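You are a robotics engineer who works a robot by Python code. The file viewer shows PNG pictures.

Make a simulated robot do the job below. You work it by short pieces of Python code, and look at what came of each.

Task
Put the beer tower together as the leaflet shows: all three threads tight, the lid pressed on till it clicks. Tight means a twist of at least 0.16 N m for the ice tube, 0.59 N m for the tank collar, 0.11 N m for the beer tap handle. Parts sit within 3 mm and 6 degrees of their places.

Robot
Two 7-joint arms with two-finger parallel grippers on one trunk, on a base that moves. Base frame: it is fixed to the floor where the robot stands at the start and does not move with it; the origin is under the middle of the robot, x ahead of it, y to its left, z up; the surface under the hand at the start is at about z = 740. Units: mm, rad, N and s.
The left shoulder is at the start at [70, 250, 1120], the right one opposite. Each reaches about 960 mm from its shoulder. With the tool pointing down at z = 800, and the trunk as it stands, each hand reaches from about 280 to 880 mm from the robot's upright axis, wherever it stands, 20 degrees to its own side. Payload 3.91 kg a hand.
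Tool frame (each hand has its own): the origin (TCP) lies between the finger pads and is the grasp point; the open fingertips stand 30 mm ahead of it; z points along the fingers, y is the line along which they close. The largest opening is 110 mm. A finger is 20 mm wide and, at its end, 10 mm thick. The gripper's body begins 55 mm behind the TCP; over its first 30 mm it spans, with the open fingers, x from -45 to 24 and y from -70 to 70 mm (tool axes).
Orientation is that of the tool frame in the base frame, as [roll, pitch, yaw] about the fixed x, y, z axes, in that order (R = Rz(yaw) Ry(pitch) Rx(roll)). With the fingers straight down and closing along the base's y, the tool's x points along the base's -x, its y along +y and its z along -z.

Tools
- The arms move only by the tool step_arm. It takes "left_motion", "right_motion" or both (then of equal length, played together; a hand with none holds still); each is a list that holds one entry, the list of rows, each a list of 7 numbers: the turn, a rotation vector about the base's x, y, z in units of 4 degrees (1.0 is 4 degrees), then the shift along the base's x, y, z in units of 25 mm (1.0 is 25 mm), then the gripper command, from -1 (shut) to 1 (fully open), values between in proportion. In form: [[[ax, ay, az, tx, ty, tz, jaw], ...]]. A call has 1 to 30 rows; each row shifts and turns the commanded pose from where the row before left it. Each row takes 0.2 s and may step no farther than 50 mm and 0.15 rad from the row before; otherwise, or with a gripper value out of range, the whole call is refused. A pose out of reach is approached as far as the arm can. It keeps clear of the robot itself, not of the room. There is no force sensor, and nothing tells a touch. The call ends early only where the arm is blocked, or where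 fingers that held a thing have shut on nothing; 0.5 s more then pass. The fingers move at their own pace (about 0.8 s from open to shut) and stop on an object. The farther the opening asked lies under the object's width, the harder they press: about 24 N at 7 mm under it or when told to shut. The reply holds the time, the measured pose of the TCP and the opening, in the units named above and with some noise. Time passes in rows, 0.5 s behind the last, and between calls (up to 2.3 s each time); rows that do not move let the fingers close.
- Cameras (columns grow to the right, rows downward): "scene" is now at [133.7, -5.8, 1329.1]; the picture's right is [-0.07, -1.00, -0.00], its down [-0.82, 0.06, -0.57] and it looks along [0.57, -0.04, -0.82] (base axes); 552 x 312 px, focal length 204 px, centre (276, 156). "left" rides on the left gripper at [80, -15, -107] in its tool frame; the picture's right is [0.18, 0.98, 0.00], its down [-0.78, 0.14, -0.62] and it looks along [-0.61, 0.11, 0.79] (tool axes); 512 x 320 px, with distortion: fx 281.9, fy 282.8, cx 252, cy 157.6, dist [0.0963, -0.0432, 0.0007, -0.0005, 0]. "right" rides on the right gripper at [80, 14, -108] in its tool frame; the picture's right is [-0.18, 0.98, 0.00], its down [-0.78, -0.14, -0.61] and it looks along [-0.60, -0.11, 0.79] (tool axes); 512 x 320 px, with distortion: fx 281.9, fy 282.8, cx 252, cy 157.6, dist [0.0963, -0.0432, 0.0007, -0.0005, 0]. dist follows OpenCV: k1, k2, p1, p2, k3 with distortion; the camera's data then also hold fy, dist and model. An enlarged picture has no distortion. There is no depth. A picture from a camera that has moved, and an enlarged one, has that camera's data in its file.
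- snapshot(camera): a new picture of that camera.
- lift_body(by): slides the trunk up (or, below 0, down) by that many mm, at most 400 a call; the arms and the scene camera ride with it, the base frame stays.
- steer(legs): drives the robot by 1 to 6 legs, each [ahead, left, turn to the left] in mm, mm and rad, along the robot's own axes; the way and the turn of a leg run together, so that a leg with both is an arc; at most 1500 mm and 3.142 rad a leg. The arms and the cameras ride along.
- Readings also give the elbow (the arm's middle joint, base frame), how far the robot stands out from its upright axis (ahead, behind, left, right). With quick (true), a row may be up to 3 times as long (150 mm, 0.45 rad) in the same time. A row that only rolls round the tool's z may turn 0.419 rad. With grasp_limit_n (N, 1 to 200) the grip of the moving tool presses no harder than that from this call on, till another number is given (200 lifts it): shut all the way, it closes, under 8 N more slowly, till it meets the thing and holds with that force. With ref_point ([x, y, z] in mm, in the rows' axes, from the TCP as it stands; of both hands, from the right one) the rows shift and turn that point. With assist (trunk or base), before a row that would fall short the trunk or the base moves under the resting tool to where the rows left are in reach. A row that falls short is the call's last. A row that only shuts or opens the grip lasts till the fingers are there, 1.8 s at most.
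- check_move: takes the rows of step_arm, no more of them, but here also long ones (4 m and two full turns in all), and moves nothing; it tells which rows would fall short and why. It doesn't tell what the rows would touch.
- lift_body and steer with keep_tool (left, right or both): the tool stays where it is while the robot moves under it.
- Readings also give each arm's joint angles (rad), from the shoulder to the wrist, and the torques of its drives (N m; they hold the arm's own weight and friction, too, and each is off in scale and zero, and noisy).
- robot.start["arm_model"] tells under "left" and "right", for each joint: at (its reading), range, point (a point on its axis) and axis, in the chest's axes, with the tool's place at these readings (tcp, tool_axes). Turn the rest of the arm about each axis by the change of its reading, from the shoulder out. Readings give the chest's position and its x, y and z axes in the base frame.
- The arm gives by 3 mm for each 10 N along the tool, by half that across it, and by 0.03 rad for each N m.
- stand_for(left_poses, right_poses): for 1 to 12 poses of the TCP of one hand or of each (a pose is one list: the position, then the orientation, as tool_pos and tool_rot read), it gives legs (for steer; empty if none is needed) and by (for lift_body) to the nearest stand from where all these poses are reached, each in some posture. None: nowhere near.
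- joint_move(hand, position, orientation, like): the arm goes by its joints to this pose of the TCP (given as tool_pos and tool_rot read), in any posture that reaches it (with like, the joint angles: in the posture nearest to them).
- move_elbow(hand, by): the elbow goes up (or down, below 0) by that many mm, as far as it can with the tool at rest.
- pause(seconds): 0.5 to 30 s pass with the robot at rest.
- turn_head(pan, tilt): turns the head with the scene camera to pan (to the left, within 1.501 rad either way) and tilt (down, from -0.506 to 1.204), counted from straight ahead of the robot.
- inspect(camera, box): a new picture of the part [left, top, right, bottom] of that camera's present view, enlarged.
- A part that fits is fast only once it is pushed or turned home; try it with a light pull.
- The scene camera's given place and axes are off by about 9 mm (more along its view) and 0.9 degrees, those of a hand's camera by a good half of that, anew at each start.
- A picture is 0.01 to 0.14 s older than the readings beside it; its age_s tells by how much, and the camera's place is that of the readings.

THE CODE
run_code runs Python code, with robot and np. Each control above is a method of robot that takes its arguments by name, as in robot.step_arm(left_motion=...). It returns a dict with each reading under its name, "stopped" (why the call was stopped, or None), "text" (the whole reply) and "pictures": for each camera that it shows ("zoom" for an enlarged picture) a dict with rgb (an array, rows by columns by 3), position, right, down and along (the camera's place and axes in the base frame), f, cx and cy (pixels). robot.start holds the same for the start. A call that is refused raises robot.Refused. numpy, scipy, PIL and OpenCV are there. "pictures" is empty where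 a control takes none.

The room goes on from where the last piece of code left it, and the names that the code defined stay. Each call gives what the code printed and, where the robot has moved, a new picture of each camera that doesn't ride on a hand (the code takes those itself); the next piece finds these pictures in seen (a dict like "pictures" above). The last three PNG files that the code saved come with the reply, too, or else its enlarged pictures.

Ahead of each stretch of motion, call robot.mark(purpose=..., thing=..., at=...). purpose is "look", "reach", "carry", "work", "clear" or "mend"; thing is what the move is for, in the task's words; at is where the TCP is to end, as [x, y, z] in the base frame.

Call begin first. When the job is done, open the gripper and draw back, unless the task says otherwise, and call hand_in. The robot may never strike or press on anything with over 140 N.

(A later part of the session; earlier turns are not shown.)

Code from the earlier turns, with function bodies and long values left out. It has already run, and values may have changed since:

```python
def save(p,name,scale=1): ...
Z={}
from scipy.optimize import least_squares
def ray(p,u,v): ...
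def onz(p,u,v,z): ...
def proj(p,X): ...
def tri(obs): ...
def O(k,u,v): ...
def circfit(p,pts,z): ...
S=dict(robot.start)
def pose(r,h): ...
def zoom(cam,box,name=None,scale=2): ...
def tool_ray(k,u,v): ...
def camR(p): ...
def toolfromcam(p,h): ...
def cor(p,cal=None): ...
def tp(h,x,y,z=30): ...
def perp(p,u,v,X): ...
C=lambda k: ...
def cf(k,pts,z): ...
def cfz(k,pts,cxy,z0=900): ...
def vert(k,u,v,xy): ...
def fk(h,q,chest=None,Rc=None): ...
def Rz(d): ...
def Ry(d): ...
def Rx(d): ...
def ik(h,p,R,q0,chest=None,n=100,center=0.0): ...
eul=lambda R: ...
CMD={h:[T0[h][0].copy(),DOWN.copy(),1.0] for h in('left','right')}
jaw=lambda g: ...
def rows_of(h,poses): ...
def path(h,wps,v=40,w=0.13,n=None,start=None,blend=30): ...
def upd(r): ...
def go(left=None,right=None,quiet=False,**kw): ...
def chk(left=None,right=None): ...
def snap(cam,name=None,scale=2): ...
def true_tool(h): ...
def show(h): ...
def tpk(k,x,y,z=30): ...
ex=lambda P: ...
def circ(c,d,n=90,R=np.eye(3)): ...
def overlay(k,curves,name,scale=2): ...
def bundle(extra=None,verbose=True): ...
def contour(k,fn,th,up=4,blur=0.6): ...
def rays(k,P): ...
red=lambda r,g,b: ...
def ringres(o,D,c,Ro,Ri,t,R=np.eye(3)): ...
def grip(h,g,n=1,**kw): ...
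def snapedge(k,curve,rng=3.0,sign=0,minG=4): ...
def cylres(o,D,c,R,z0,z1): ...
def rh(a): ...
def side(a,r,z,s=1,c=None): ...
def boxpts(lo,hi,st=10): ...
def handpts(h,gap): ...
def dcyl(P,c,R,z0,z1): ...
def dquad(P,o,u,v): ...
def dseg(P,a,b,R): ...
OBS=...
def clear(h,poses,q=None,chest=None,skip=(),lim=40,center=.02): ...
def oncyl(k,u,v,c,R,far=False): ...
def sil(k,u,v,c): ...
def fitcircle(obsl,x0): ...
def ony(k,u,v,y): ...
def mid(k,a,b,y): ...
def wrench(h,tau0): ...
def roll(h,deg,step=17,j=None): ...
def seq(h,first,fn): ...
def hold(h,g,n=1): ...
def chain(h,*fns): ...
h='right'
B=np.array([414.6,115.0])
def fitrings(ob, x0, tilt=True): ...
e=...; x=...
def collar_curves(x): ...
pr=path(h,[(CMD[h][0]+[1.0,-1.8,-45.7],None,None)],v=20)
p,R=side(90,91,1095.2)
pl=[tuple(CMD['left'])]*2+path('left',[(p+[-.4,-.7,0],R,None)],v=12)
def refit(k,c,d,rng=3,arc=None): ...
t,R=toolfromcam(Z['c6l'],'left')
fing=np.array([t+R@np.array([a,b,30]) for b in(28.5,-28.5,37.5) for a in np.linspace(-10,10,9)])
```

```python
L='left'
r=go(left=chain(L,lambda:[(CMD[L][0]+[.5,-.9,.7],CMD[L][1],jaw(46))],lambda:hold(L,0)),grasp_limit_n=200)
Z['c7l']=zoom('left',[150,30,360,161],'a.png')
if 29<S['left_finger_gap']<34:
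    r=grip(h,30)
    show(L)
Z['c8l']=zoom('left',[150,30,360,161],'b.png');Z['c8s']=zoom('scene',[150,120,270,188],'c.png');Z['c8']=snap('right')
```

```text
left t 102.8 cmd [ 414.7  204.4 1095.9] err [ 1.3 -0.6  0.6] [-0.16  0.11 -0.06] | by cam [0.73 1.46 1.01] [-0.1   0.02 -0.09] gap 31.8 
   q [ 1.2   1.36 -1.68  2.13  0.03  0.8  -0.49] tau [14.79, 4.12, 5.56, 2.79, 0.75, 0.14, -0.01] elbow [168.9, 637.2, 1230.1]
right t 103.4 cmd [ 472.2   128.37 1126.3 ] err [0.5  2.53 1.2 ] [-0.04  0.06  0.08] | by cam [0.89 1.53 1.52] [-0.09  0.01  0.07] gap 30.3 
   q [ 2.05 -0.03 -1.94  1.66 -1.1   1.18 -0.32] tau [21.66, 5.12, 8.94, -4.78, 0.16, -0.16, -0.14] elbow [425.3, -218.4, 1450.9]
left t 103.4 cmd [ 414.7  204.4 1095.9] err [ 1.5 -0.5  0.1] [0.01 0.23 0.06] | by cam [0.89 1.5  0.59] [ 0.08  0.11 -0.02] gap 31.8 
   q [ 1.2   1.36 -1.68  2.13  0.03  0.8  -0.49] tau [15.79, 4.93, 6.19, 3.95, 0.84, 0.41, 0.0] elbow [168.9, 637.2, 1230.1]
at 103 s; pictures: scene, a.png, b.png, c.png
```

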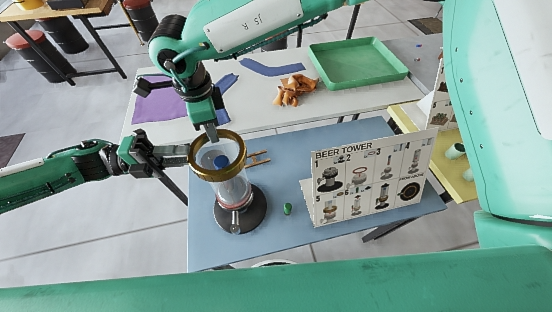

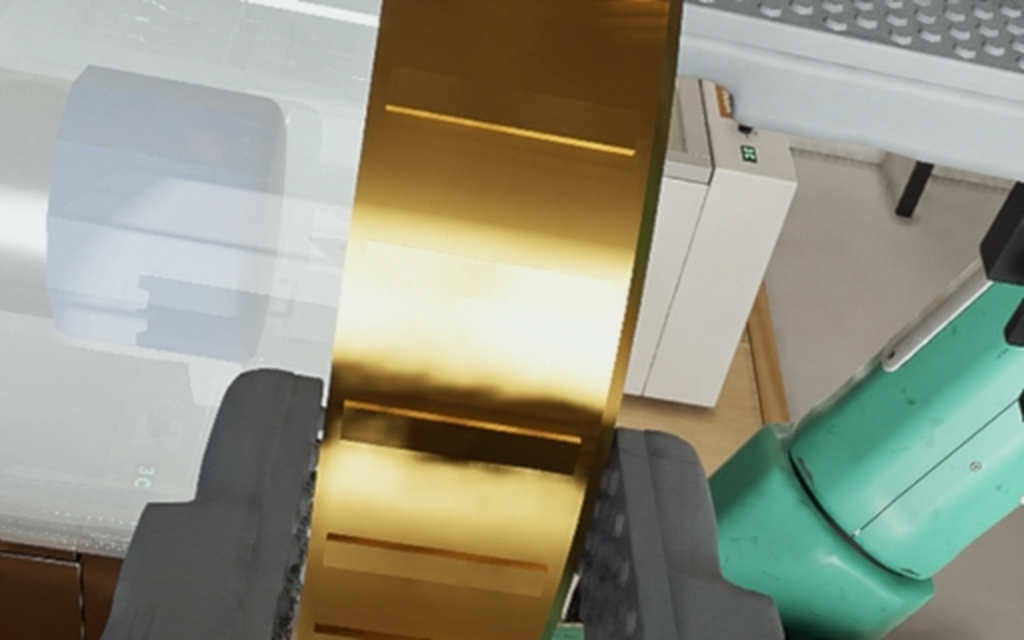

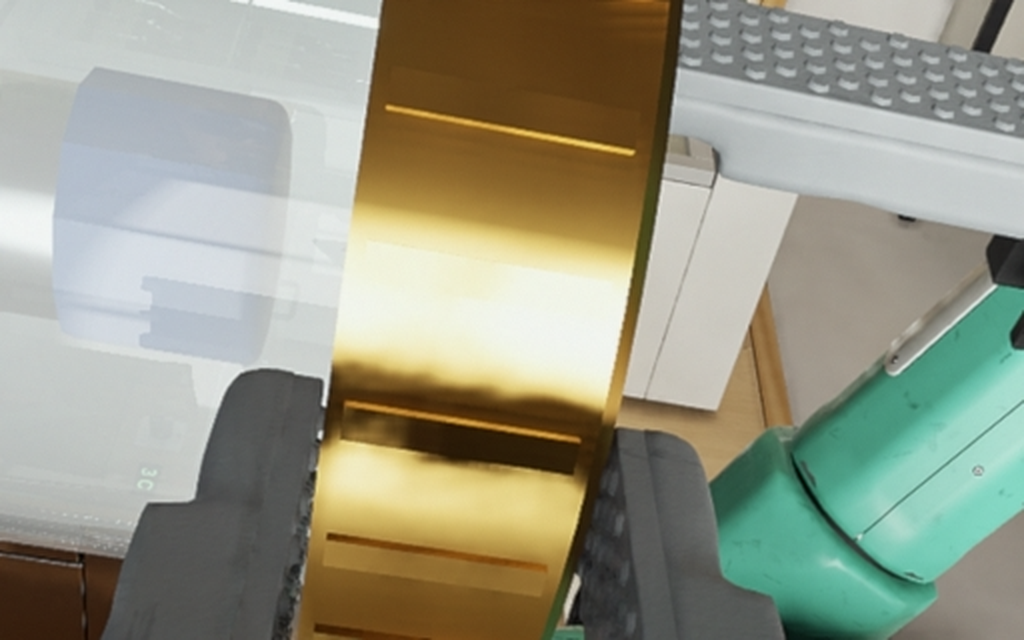

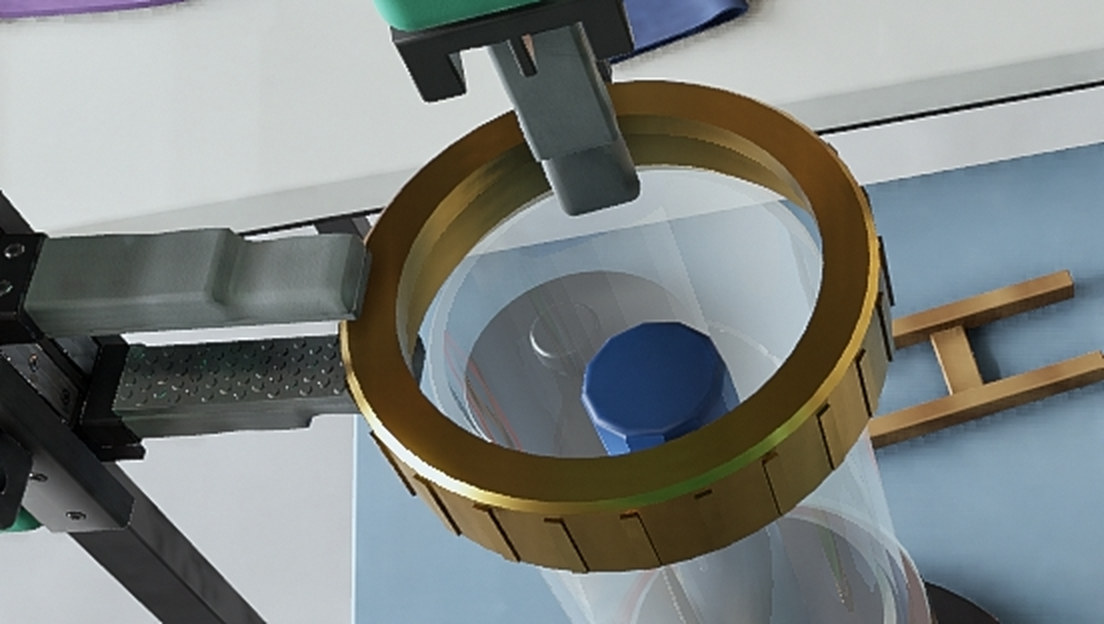

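```python
print(refit('c8s',[414.5,115.3,1111.7],104.2),refit('c8',[414.5,115.3,1111.7],104.2))
tauL=list(S['left_joint torques'])
robot.mark(purpose='carry',thing='tank collar',at=[415,205,900])
r=go(left=path(L,[(CMD[L][0]+[-.2,-.4,-4],None,None),(CMD[L][0]+[-.2,-.4,-16],None,None)],v=6,blend=1));print(wrench(L,tauL))
Z['c9l']=zoom('left',[150,30,360,161],'b.png');Z['c9s']=zoom('scene',[150,120,270,188],'c.png');Z['c9']=snap('right','a.png')
```

```text
(array([414.22, 115.33,  52.22]), 171, 0.16) (array([415.46, 115.01,  52.11]), 149, 0.17)
left t 104.7 cmd [ 414.5  204.  1079.9] err [0.9 1.2 1.2] [-0.05  0.23 -0.06] | by cam [-0.02  1.37  0.18] [-0.05  0.2  -0.04] gap 31.8 
   q [ 1.17  1.34 -1.68  2.11  0.03  0.8  -0.53] tau [15.17, 4.54, 6.05, 3.65, 0.79, 0.54, 0.0] elbow [168.7, 635.7, 1226.1]
[-1.23  0.04  1.57  0.31  0.    0.38]
at 105 s; pictures: scene, b.png, c.png, a.png
```

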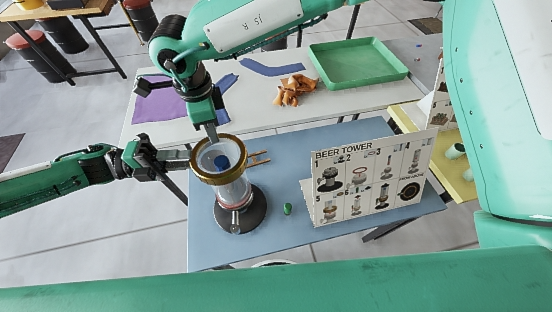

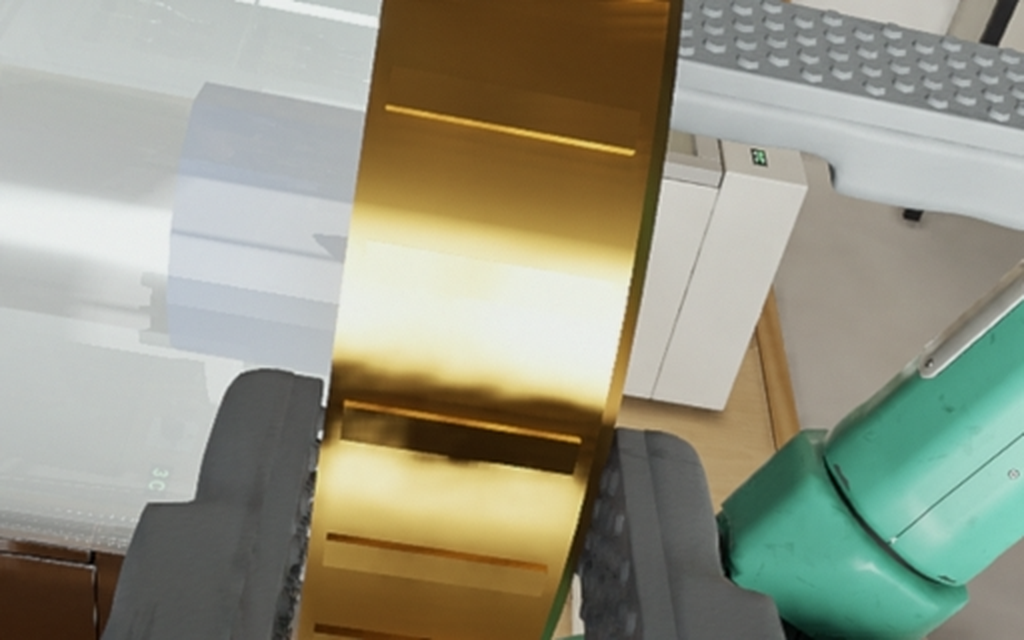

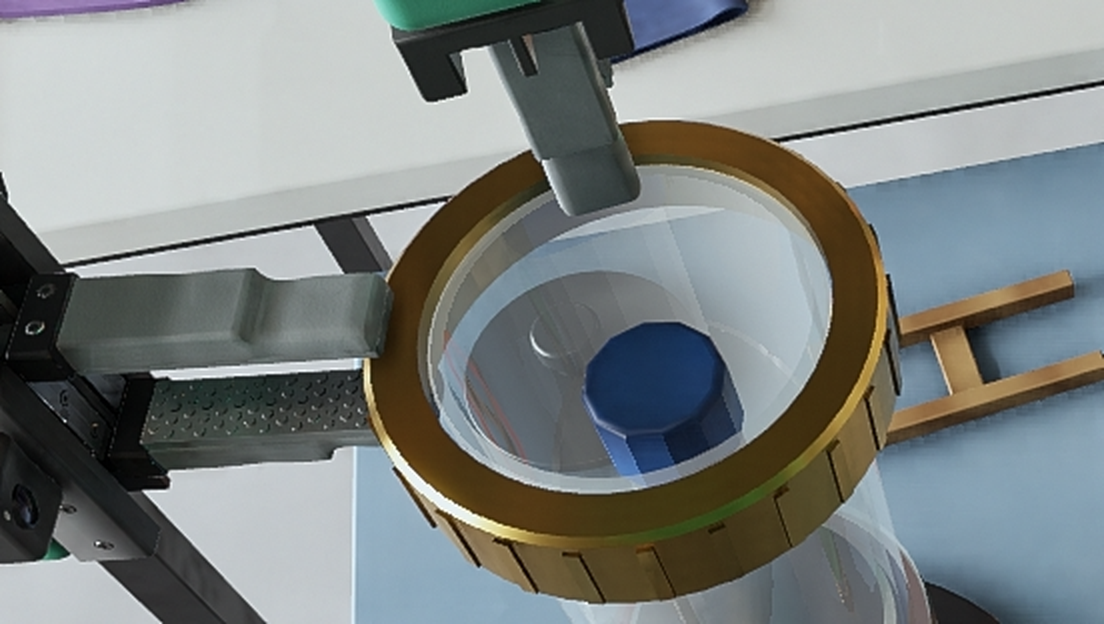

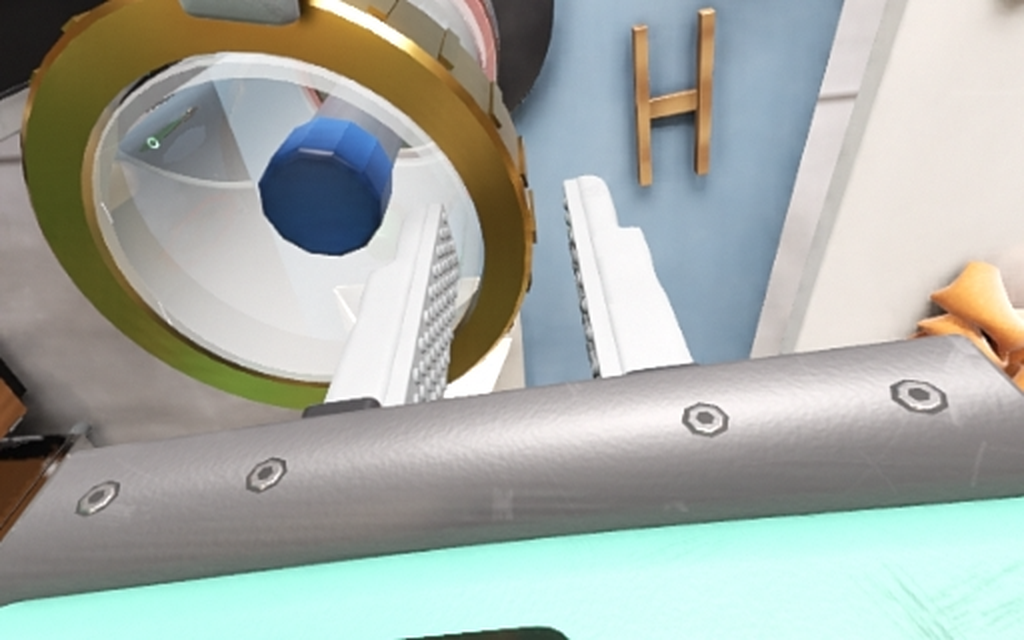

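```python
ts=tri([(C('t12'),917/2,262/2),(C('t12s'),541/2,524/2),(C('pl'),421/2,413/2)]);tt=tri([(C('t12'),903/2,246/2),(C('t12s'),545/2,535/2),(C('pl'),433/2,432/2)]);print(ts,tt)
TAP=(ts[0][:2]+tt[0][:2])/2
for n,u,v in[('spout end',238,445),('body bot',385,558),('body top',608,468),('arm lo',415,300),('arm hi',553,300)]:print(n,ony('s1t',u,v,111.5))
OBS['head']=lambda P:dcyl(P,B,58.6,845,900)
OBS['collar']=lambda P:dcyl(P,B,67.3,874,920)
OBS['column']=lambda P:dcyl(P,B,34.5,755,846)
OBS['tap']=lambda P:np.minimum(np.minimum(dcyl(P,TAP,13,843,876),dcyl(P,TAP,7,822,888)),dseg(P,[*TAP,860],[*B,860],9))
def incl(a,tilt,r,z,c=None):
    c=B if c is None else c;t=np.radians(tilt);zt=-rh(a)*np.cos(t)-np.array([0,0,np.sin(t)]);x=-rh(a)*np.sin(t)+np.array([0,0,np.cos(t)])
    return np.r_[c,z]+r*rh(a),np.c_[x,np.cross(zt,x),zt]
HP=handpts('right',96);res=[]
for a in(224,228,232,236,240):
  for tl in(15,20,25,30):
    for z in(784,790,796,802):
      for r_ in(8,14):
        p,R=incl(a,tl,r_,z);best=(99,'')
        for back in(0,25,50,70):
            for k,v in HP.items():
                P=v@R.T+p-back*R[:,2]
                for b in('table','plate','head','collar','tap','handle0','tank','leaflet'):
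                    d=OBS[b](P).min()
                    if d<best[0]:best=(round(float(d),1),k+'-'+b+str(back))
        res.append((best,a,tl,z,r_))
res.sort(reverse=True);print(*res[:10],sep='\n')
```

```text
(array([301.37, 110.69, 882.97]), [0.7, 0.09, 0.78]) (array([301.28, 111.01, 871.89]), [1.02, 0.4, 0.7])
spout end [301.62 111.5  820.95]
body bot [286.28 111.5  840.37]
body top [307.64 111.5  871.7 ]
arm lo [329.17 111.5  845.93]
arm hi [332.66 111.5  864.06]
((4.0, 'body-tap0'), 228, 15, 790, 14)
((2.3, 'body-tap0'), 228, 15, 790, 8)
((0.0, 'body-tap0'), 228, 15, 796, 14)
((-0.2, 'body-plate0'), 228, 15, 784, 14)
((-0.2, 'body-plate0'), 228, 15, 784, 8)
((-0.6, 'body-handle025'), 240, 20, 802, 8)
((-1.5, 'cam-collar0'), 228, 20, 784, 14)
((-1.5, 'body-tap0'), 228, 15, 802, 14)
((-1.8, 'body-tap0'), 224, 15, 790, 14)
((-1.8, 'body-tap0'), 224, 15, 784, 14)
at 105 s; pictures: none, as the robot has not moved
```

```python
del OBS['collar']
pl=path(L,[(CMD[L][0]*[1,1,0]+[0,0,932],None,None)],v=22)
pr=path(h,[(CMD[h][0]+[0,0,6],None,None),([414.0,113.0,1131],None,jaw(90))],n=len(pl),blend=3)
clear(L,pl)
r=go(left=pl,right=pr)
Z['d1l']=zoom('left',[100,20,360,182],'b.png');Z['d1s']=zoom('scene',[170,150,280,212],'c.png');Z['d1']=snap('right','a.png')
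```

```text
left 9 rows; ik err 0.0 q [ 0.49  1.13 -1.18  1.83 -0.21  0.91 -0.6 ] elbow [ 165.46  606.04 1106.12] {('finger', 'tube'): (39.5, 0), ('finger', 'tank'): (8.3, 0), ('finger', 'head'): (22.0, 8)}
left t 107.0 cmd [414.5 204.  932. ] err [1.4 0.5 1.4] [-0.05  0.23 -0.06] | by cam [-0.14  0.83 -0.42] [ 0.03  0.17 -0.1 ] gap 31.8 
   q [ 0.93  1.16 -1.74  1.84  0.08  0.9  -0.84] tau [16.45, 7.96, 4.87, 4.8, 0.61, 0.78, -0.05] elbow [210.5, 608.1, 1161.1]
right t 107.0 cmd [ 414.  113. 1131.] err [ 0.4 -0.1  0.3] [-0.29  0.11  0.08] | by cam [ 1.43  0.52 -0.21] [-0.3   0.23  0.17] gap 90.0 
   q [ 2.11 -0.   -1.91  1.84 -1.11  1.14 -0.18] tau [19.85, 4.12, 8.6, -4.47, 0.23, -0.1, -0.09] elbow [412.8, -229.6, 1473.6]
at 107 s; pictures: scene, b.png, c.png, a.png
```

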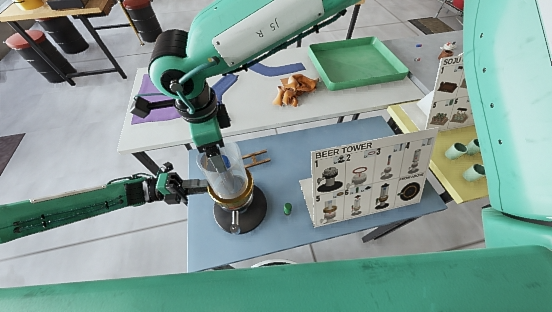

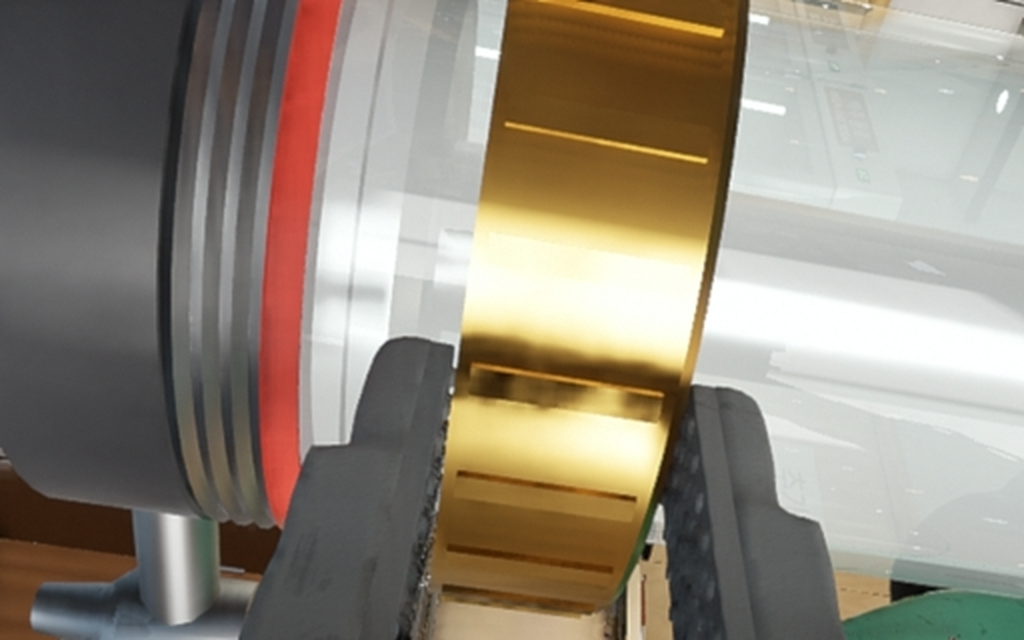

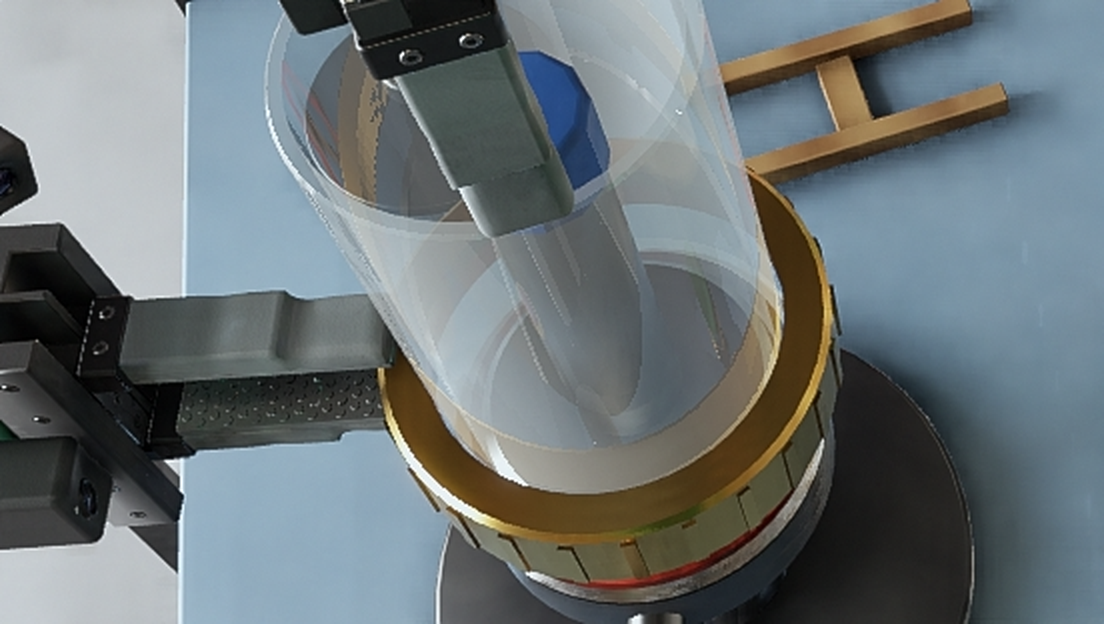

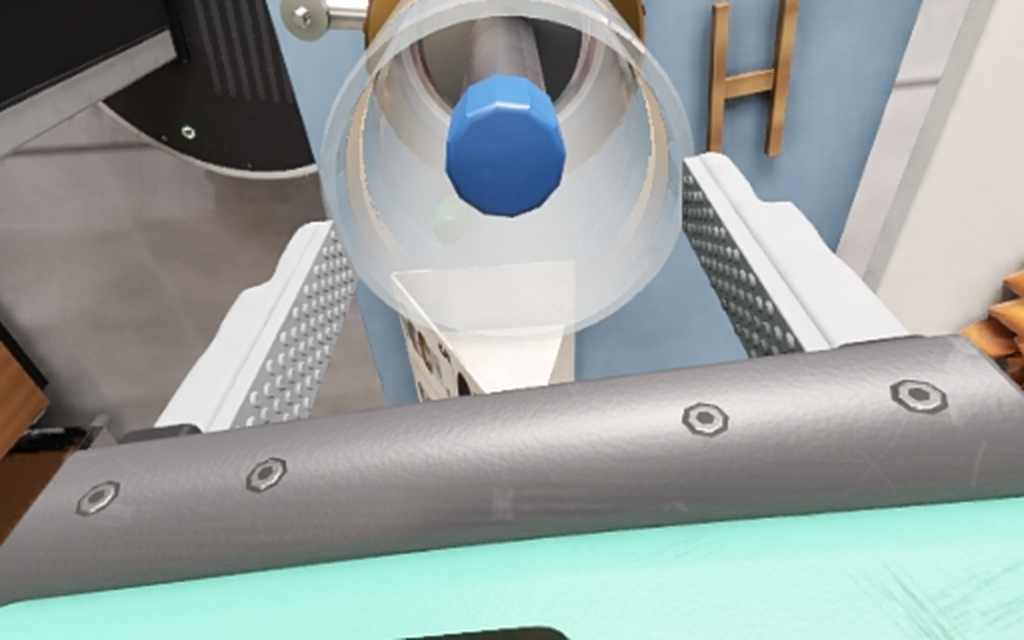

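```python
zt=oncyl('d1l',700,350,B,64.1)[2];print(zt,oncyl('d1l',458,370,B,66.1))
print(refit('d1s',[414.5,115,zt],104.2,arc=(110,290)),cf('d1s',[(440,415),(490,468),(580,493),(660,480),(730,435),(775,365),(784,310)],zt))
print(cf('d1s',[(386,400),(420,468),(490,520),(580,537),(680,520),(770,455),(815,375),(823,300),(805,235)],zt))
print('left cam: collar',sil('d1l',590,613,B),'band',sil('d1l',100,504,B),'thread',sil('d1l',240,522,B))
print(refit('d1',[*B,1094.2],101.4))
```

```text
947.6630589218828 [423.38 180.51 915.82]
(array([413.8 , 114.48,  52.05]), 90, 0.11) (array([413.9, 114.3]), 104.2, 0.36)
(array([412.78, 114.23]), 128.1, 0.73)
left cam: collar (66.14, 944.44) band (59.59, 855.38) thread (59.07, 879.67)
(array([415.19, 115.76,  50.64]), 148, 0.18)
at 107 s; pictures: none, as the robot has not moved
```

```python
tauL=list(S['left_joint torques']);tauR=list(S['right_joint torques'])
p=CMD[L][0]+[.2,.9,0]
pl=path(L,[(p+[0,0,-5],None,None),(p+[0,0,-31],None,None)],v=7,blend=1)
pr=path(h,[(CMD[h][0]+[-.3,.8,-12],None,None)],n=4)
r=go(left=pl,right=pr);print(wrench(L,tauL),wrench(h,tauR))
Z['d2l']=zoom('left',[100,20,360,182],'b.png');Z['d2s']=zoom('scene',[170,160,280,222],'c.png')
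```

```text
left t 109.4 cmd [414.7 204.9 901. ] err [0.8 0.5 2.6] [ 0.01  0.23 -0.06] | by cam [-0.55  0.8   2.16] [ 0.04  0.09 -0.15] gap 31.8 
   q [ 0.9   1.11 -1.76  1.76  0.1   0.93 -0.9 ] tau [16.8, 8.14, 5.27, 5.23, 0.78, 0.77, -0.04] elbow [221.9, 596.2, 1145.4]
right t 109.4 cmd [ 413.7  113.8 1119. ] err [0.6 0.6 7.1] [-0.22  0.49  0.14] | by cam [1.21 1.06 5.94] [-0.23  0.65  0.29] gap 90.0 
   q [ 2.1  -0.01 -1.92  1.84 -1.11  1.13 -0.19] tau [16.77, 1.51, 5.72, -2.71, -0.07, -0.71, 0.0] elbow [419.7, -224.5, 1464.9]
[ 0.71  0.26 -1.91 -0.24 -0.01 -0.3 ] [ 1.42 -0.8  11.6  -0.47  0.62  0.09]
at 109 s; pictures: scene, b.png, c.png
```

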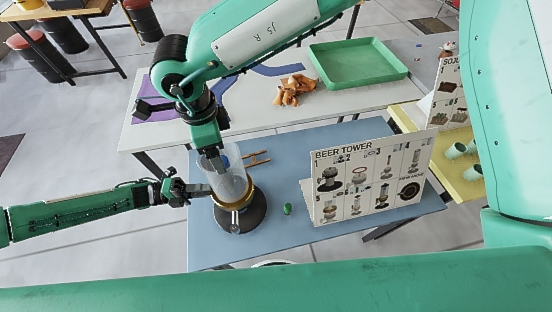

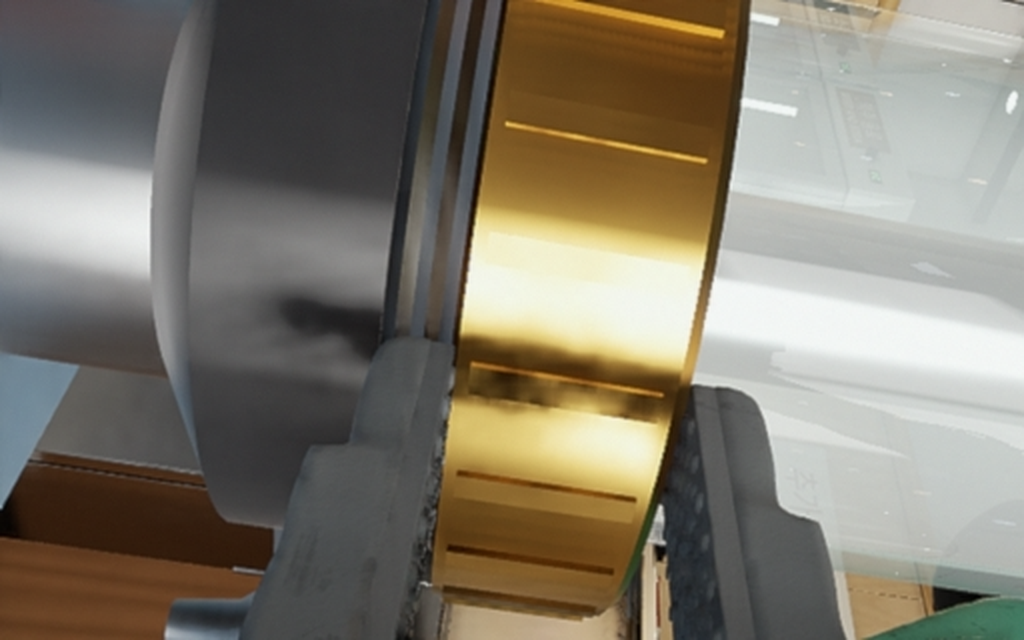

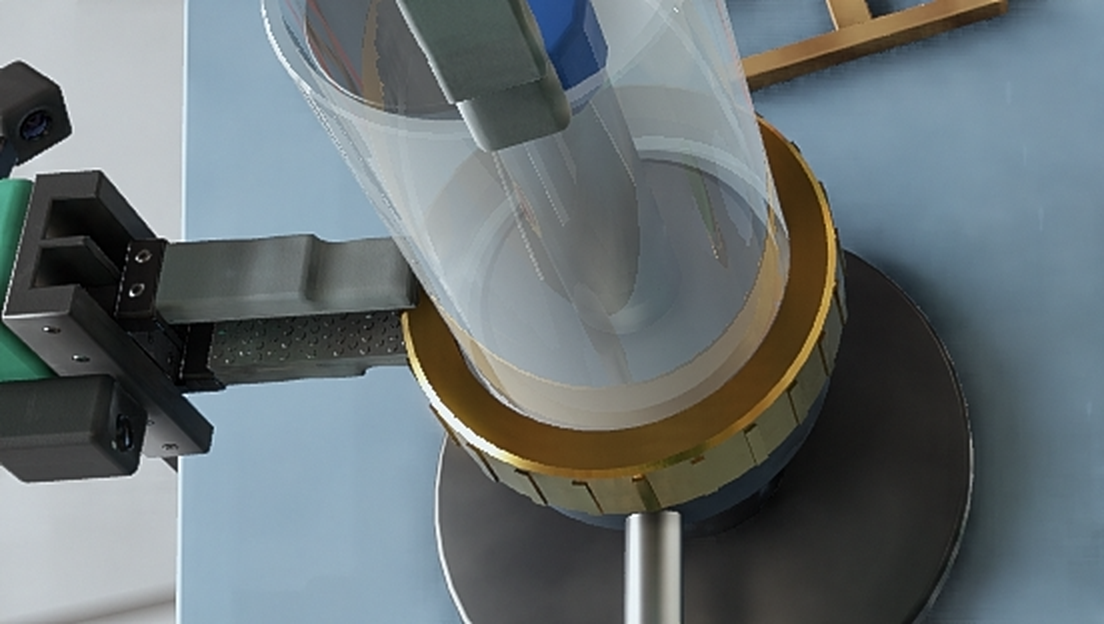

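```python
tauL=list((np.array(tauL)+S['left_joint torques'])/2)
r=go(left=path(L,[(CMD[L][0]+[0,0,-6],None,None)],v=3.5,blend=1));print(wrench(L,tauL))
Z['d3l']=zoom('left',[100,20,360,182],'b.png')
```

```text
left t 110.2 cmd [414.7 204.9 895. ] err [1.  0.1 5.5] [-0.5   0.11  0.06] | by cam [0.51 0.93 4.47] [-0.5   0.02  0.  ] gap 31.8 
   q [ 0.89  1.1  -1.76  1.75  0.11  0.94 -0.91] tau [14.38, 7.52, 2.63, 2.61, -0.07, -0.51, -0.02] elbow [221.5, 600.1, 1144.5]
[-1.82  1.06  9.02  0.1  -0.02  0.33]
at 110 s; pictures: scene, b.png
```

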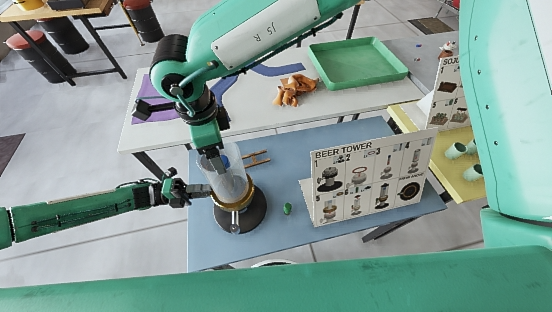

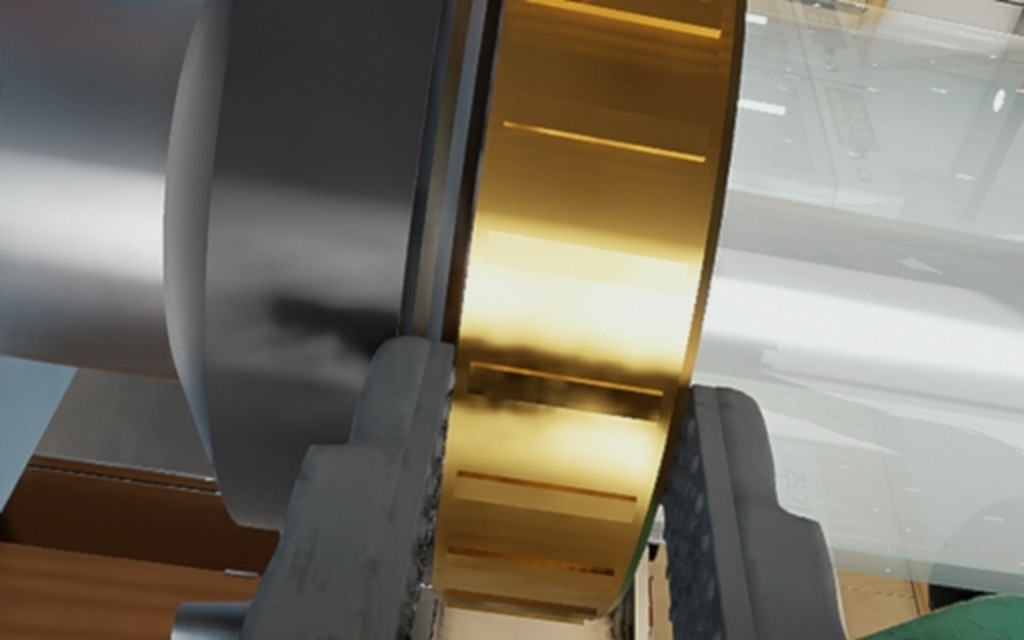

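```python
Bc=np.array([414.5,114.3]);PITCH=3.5
def ease(n,acc=.4):
    sp=np.array([min(1,(i+1)*acc,(n-i)*acc) for i in range(n)]);return np.cumsum(sp)/sp.sum(),sp.sum()
def arc(a0,a1,r0,r1,z0,z1,j,step=8.2,rmid=0):
    n=1
    while ease(n)[1]*step<abs(a1-a0):n+=1
    out=[]
    for f in ease(n)[0]:
        bump=rmid*min(1,f*8,(1-f)*8);p,R=side(a0+f*(a1-a0),r0+f*(r1-r0)+bump,z0+f*(z1-z0),c=Bc);out.append((p,R,j))
    return out
pl=arc(90,25,90.6,90.6,896.5,896,-1)+arc(25,170,90.6,90.6,898,898,0)
t=chk(left=pl[:30])['text'];print(t,[round(float(np.degrees(np.arctan2(*(x[0][:2]-Bc)[::-1])))) for x in pl])
clear(L,pl)
```

```text
every row is in reach [87, 81, 73, 65, 57, 50, 42, 34, 28, 25, 28, 34, 42, 50, 58, 66, 74, 82, 90, 97, 105, 113, 121, 129, 137, 145, 153, 161, 167, 170]
left 30 rows; ik err 0.0 q [-0.83 -0.02 -0.25  2.19 -0.1   0.19 -1.68] elbow [-213.97  236.89  986.16] {('finger', 'head'): (1.3, 18), ('finger', 'tank'): (9.2, 18), ('finger', 'column'): (29.2, 16), ('finger', 'tap'): (-6.7, 29), ('body', 'tap'): (21.8, 29)}
at 110 s; pictures: scene
```

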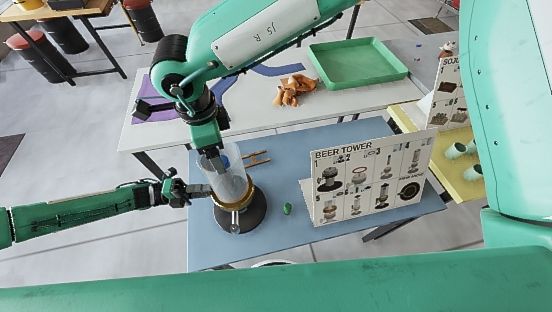

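```python
robot.mark(purpose='work',thing='tank collar',at=[float(v) for v in side(28,90.6,896,c=Bc)[0]])
r=go(left=arc(90,28,90.6,90.6,896.3,896,-1,step=7.5));print(wrench(L,tauL));show(h)
Z['d4l']=zoom('left',[100,20,360,182],'b.png');Z['d4s']=zoom('scene',[170,160,280,222],'c.png')
```

```text
left t 112.6 cmd [494.5  156.83 896.  ] err [ 1.2  -0.13  4.3 ] [-0.16  0.29 -0.11] | by cam [-1.66 -0.4   4.06] [-0.23  0.23 -0.13] gap 31.8 
   q [ 1.17  0.45 -1.93  1.   -0.32  1.93 -0.68] tau [29.95, 1.94, 4.54, -0.51, 0.93, -0.41, 0.03] elbow [407.5, 405.2, 1118.9]
[-34.93   8.05   9.13   0.38  -0.97   3.55]
right t 112.6 cmd [ 413.7  113.8 1119. ] err [0.4 0.7 7.1] [-0.22  0.49  0.14] | by cam [1.03 1.14 5.98] [-0.18  0.62  0.27] gap 90.0 
   q [ 2.1  -0.02 -1.92  1.83 -1.11  1.13 -0.18] tau [16.9, 2.12, 5.66, -2.53, -0.03, -0.58, -0.01] elbow [417.8, -225.6, 1464.5]
at 113 s; pictures: scene, b.png, c.png
```

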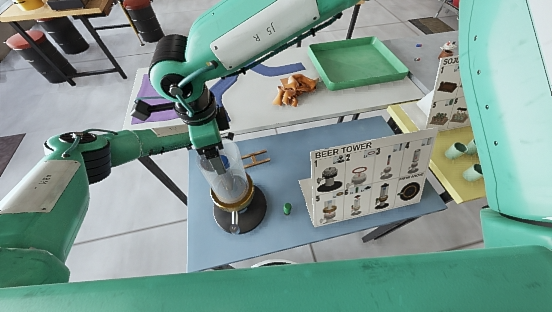

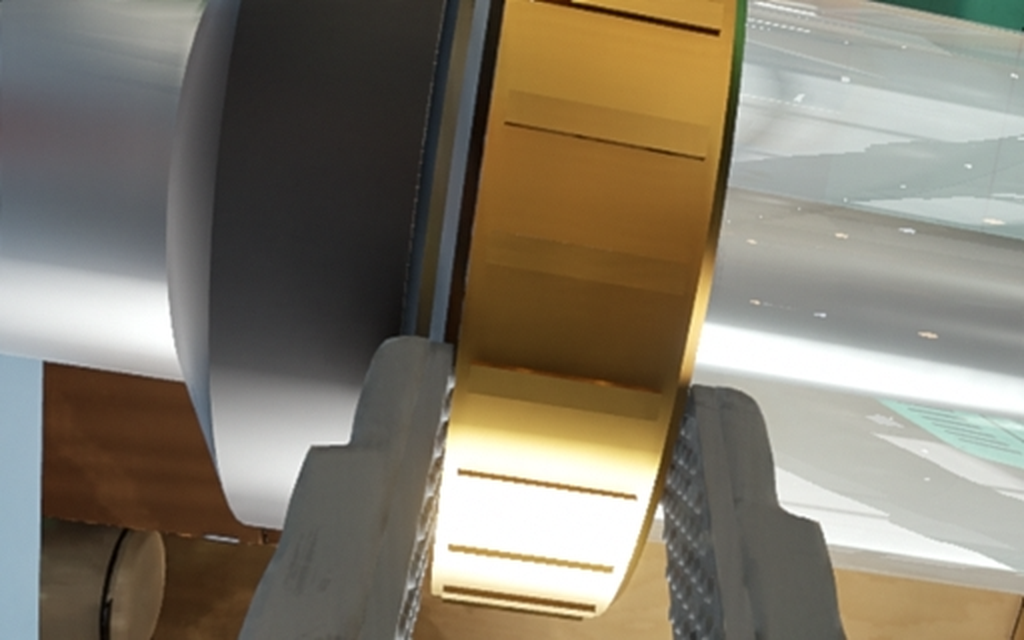

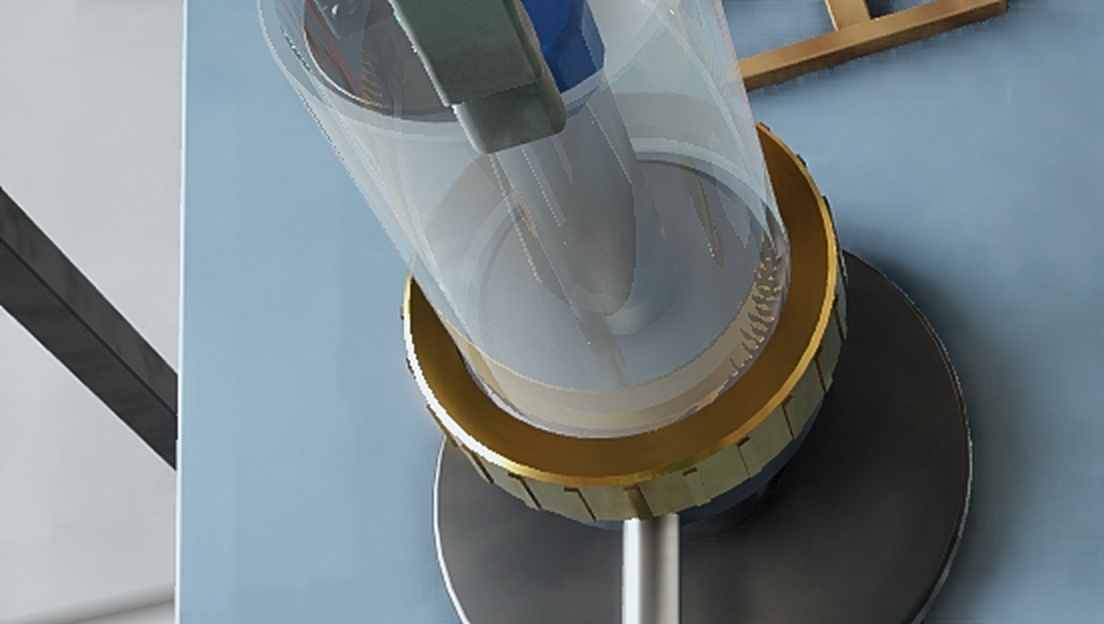

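```python
TOT=62;zc=898.6
def sp(a,r,z,g): p,R=side(a,r,z,c=Bc);return [(p,R,jaw(g))]
pl=sp(28,90.6,896,46)+sp(29,91.5,zc,46)+arc(29,157,91.5,90.8,zc,zc,jaw(46),step=8.4,rmid=2.5)
clear(L,pl)
r=go(left=pl)
Z['d5l']=zoom('left',[100,20,360,182],'b.png');Z['d5s']=zoom('scene',[170,170,280,232],'c.png')
```

```text
left 19 rows; ik err 0.0 q [-0.75  0.31 -0.28  2.21  0.1   0.16 -1.64] elbow [-176.02  368.67  976.39] {('finger', 'head'): (1.6, 0), ('finger', 'tank'): (9.5, 0), ('finger', 'column'): (30.8, 0), ('finger', 'tap'): (8.0, 18), ('body', 'tap'): (30.0, 18)}
left t 117.5 cmd [330.92 149.78 898.6 ] err [0.18 0.22 1.6 ] [ 0.12  0.15 -0.08] | by cam [-0.58  0.08  0.66] [ 0.26  0.18 -0.2 ] gap 45.8 
   q [-0.05  0.94 -1.25  2.22  1.59  0.94 -2.81] tau [4.81, 8.13, -0.2, 9.23, -0.82, 0.17, 0.03] elbow [63.0, 561.8, 1019.4]
at 118 s; pictures: scene, b.png, c.png
```

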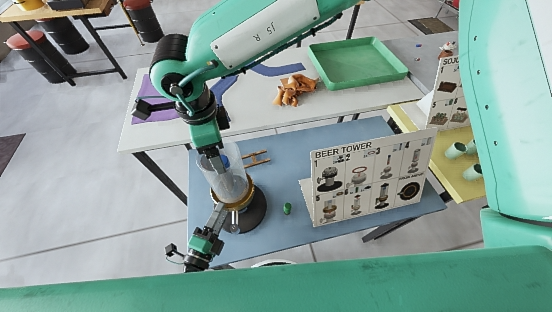

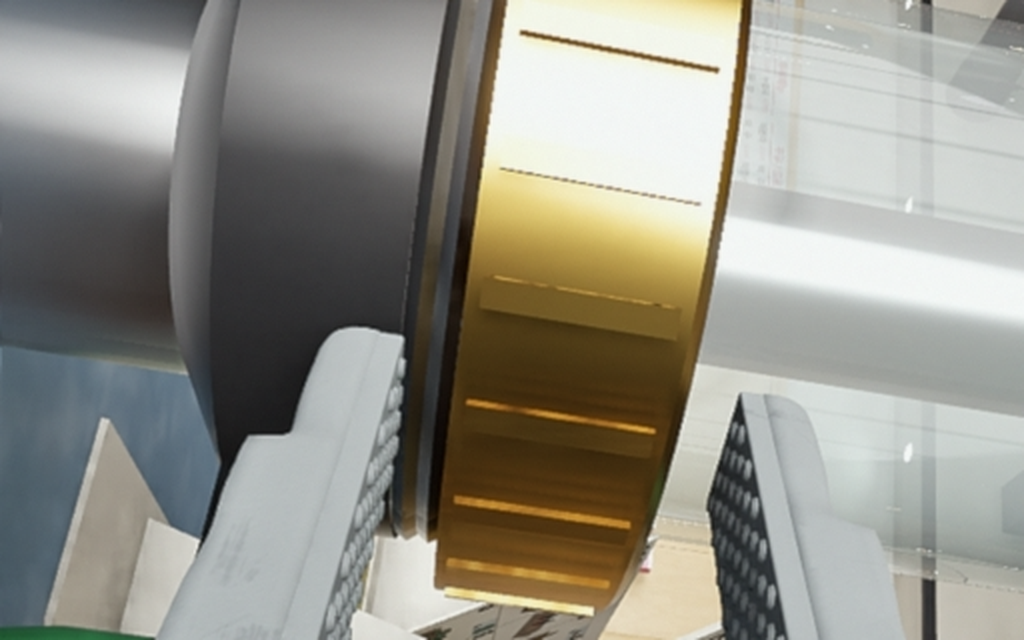

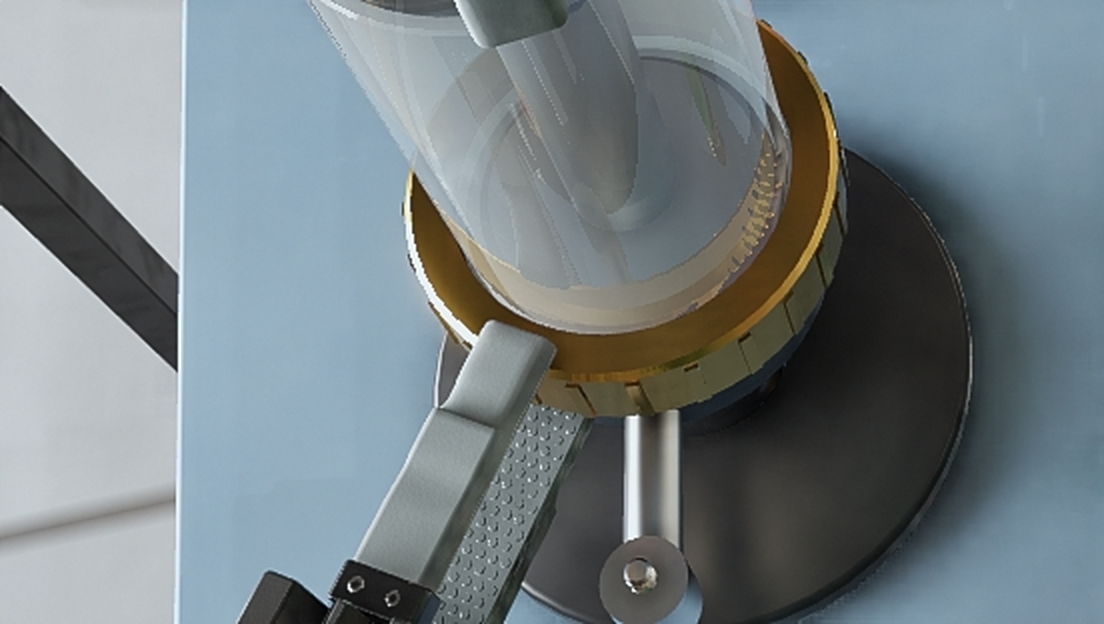

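```python
END=[]
def fwd(a0=157,a1=28):
    global zc,TOT
    z1=zc-PITCH*(a0-a1)/360
    r=go(left=hold(L,0)+arc(a0,a1,90.8,90.8,zc,z1,-1,step=8.2));zc=z1;TOT+=a0-a1;END.append((TOT,dict(S)));return r
def back(a1=157,a0=28):
    return go(left=hold(L,46)+arc(a0,a1,90.8,90.8,zc,zc,jaw(46),step=8.4,rmid=2.5),quiet=True)
r=fwd()
Z['d6l']=zoom('left',[100,20,360,182],'b.png');Z['d6s']=zoom('scene',[170,170,280,232],'c.png')
```

```text
left t 121.9 cmd [494.67 156.93 897.35] err [-0.37  0.47  0.85] [-0.02  0.17 -0.45] | by cam [-1.83  0.33  0.33] [-0.05  0.17 -0.47] gap 31.3 
   q [ 1.15  0.45 -1.88  0.99 -0.35  1.94 -0.67] tau [31.27, 1.86, 4.93, -0.07, 0.97, -0.46, 0.0] elbow [405.1, 409.5, 1113.8]
at 122 s; pictures: scene, b.png, c.png
```

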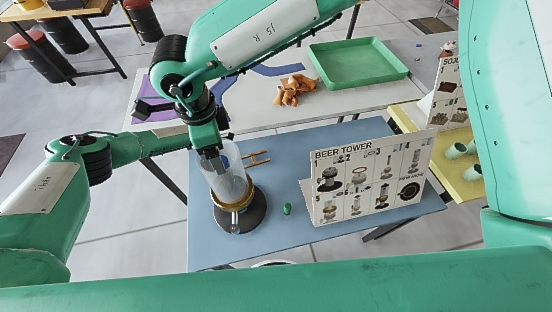

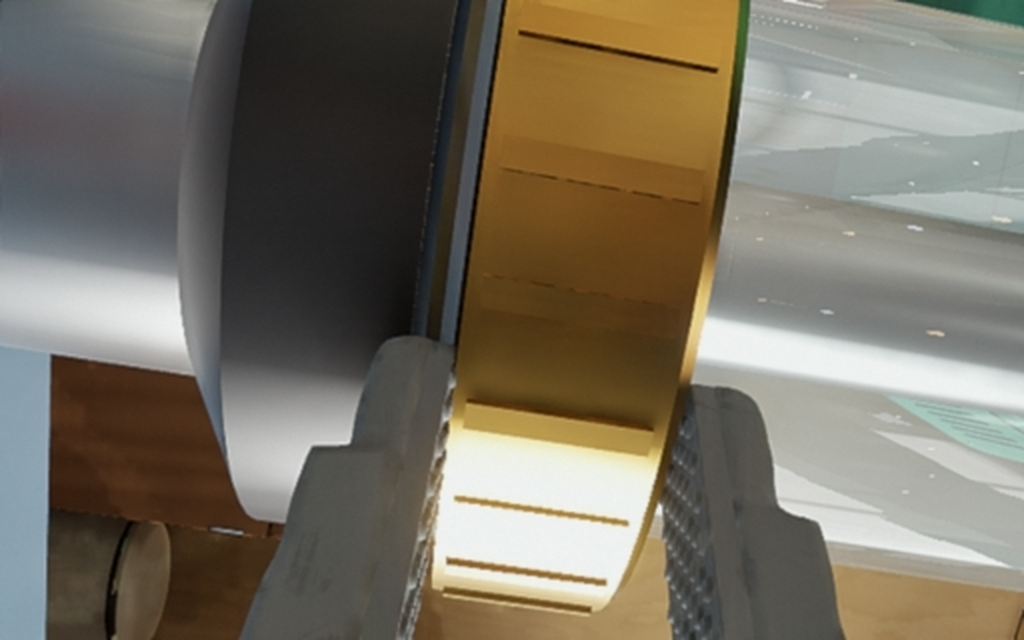

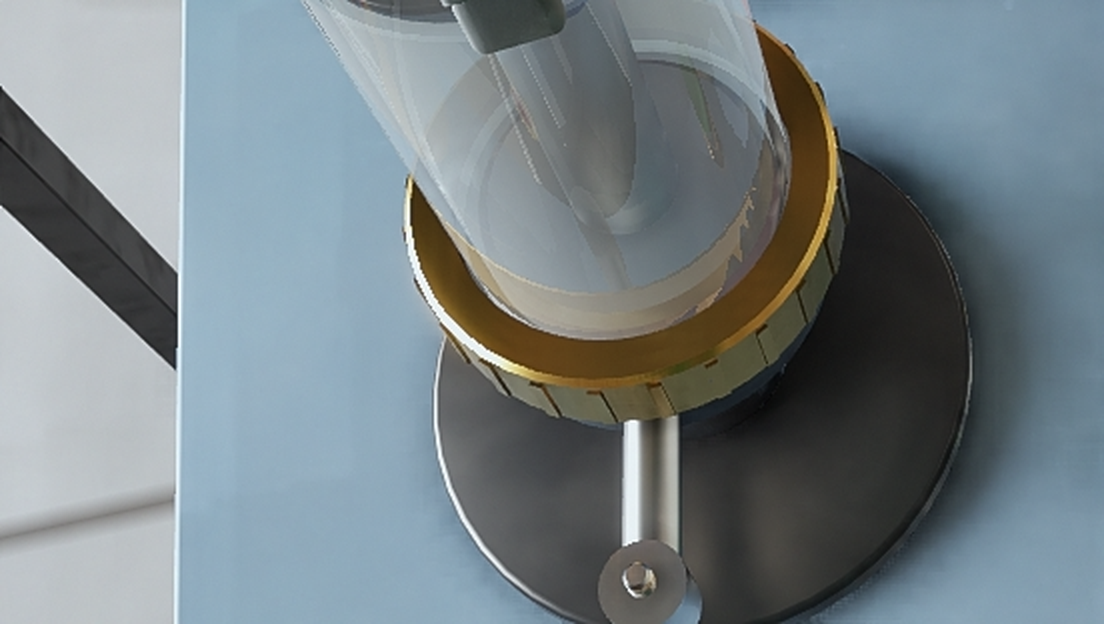

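```python
tauE=list(S['left_joint torques'])
def twist(tau0):
    w=wrench(L,tau0);t,R=pose(S,L);d=(t[:2]-B)/1000;return round(float(w[5]+d[0]*w[1]-d[1]*w[0]),2),w
for i in range(3):
    r=back()
    if r['stopped']:break
    r=fwd();tw=twist(tauE);print(TOT,tw)
    Z['d7l']=zoom('left',[100,20,360,182],'abc'[i]+'.png')
    if r['stopped'] or not 30<S['left_finger_gap']<33 or tw[0]>.5:break
Z['d7s']=zoom('scene',[170,170,280,232],'d.png')
```

```text
left t 130.8 cmd [494.67 156.93 896.09] err [ 0.73 -0.43  0.91] [-0.02  0.17 -0.4 ] | by cam [-0.96  0.36  0.51] [-0.13  0.19 -0.38] gap 31.7 
   q [ 1.15  0.44 -1.89  0.99 -0.35  1.95 -0.67] tau [29.88, 2.85, 4.03, -0.99, 0.53, -0.66, 0.22] elbow [404.7, 402.6, 1114.0]
320 (-0.03, array([-1.49, -1.23,  3.54, -0.08, -0.32,  0.  ]))
left t 139.4 cmd [494.67 156.93 894.84] err [0.53 0.07 1.36] [-0.02  0.17 -0.45] | by cam [-1.11  0.8  -0.61] [-0.09  0.28 -0.45] gap 31.7 
   q [ 1.13  0.45 -1.84  0.98 -0.38  1.95 -0.65] tau [30.46, 3.07, 4.3, -0.87, 0.4, -0.57, 0.05] elbow [401.8, 405.7, 1108.9]
449 (-0.1, array([-0.67, -1.85,  2.28, -0.09,  0.07,  0.02]))
left t 148.0 cmd [494.67 156.93 893.58] err [0.43 0.67 0.72] [ 0.05  0.4  -0.17] | by cam [-1.08  0.32  0.09] [-0.11  0.27 -0.28] gap 32.2 
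   q [ 1.12  0.45 -1.83  0.98 -0.39  1.96 -0.65] tau [29.39, 2.74, 4.08, -0.72, 0.42, -0.67, 0.11] elbow [399.3, 404.0, 1106.0]
578 (-0.09, array([-0.25, -1.12,  3.57, -0.04, -0.16, -0.01]))
at 148 s; pictures: scene, b.png, c.png, d.png
```

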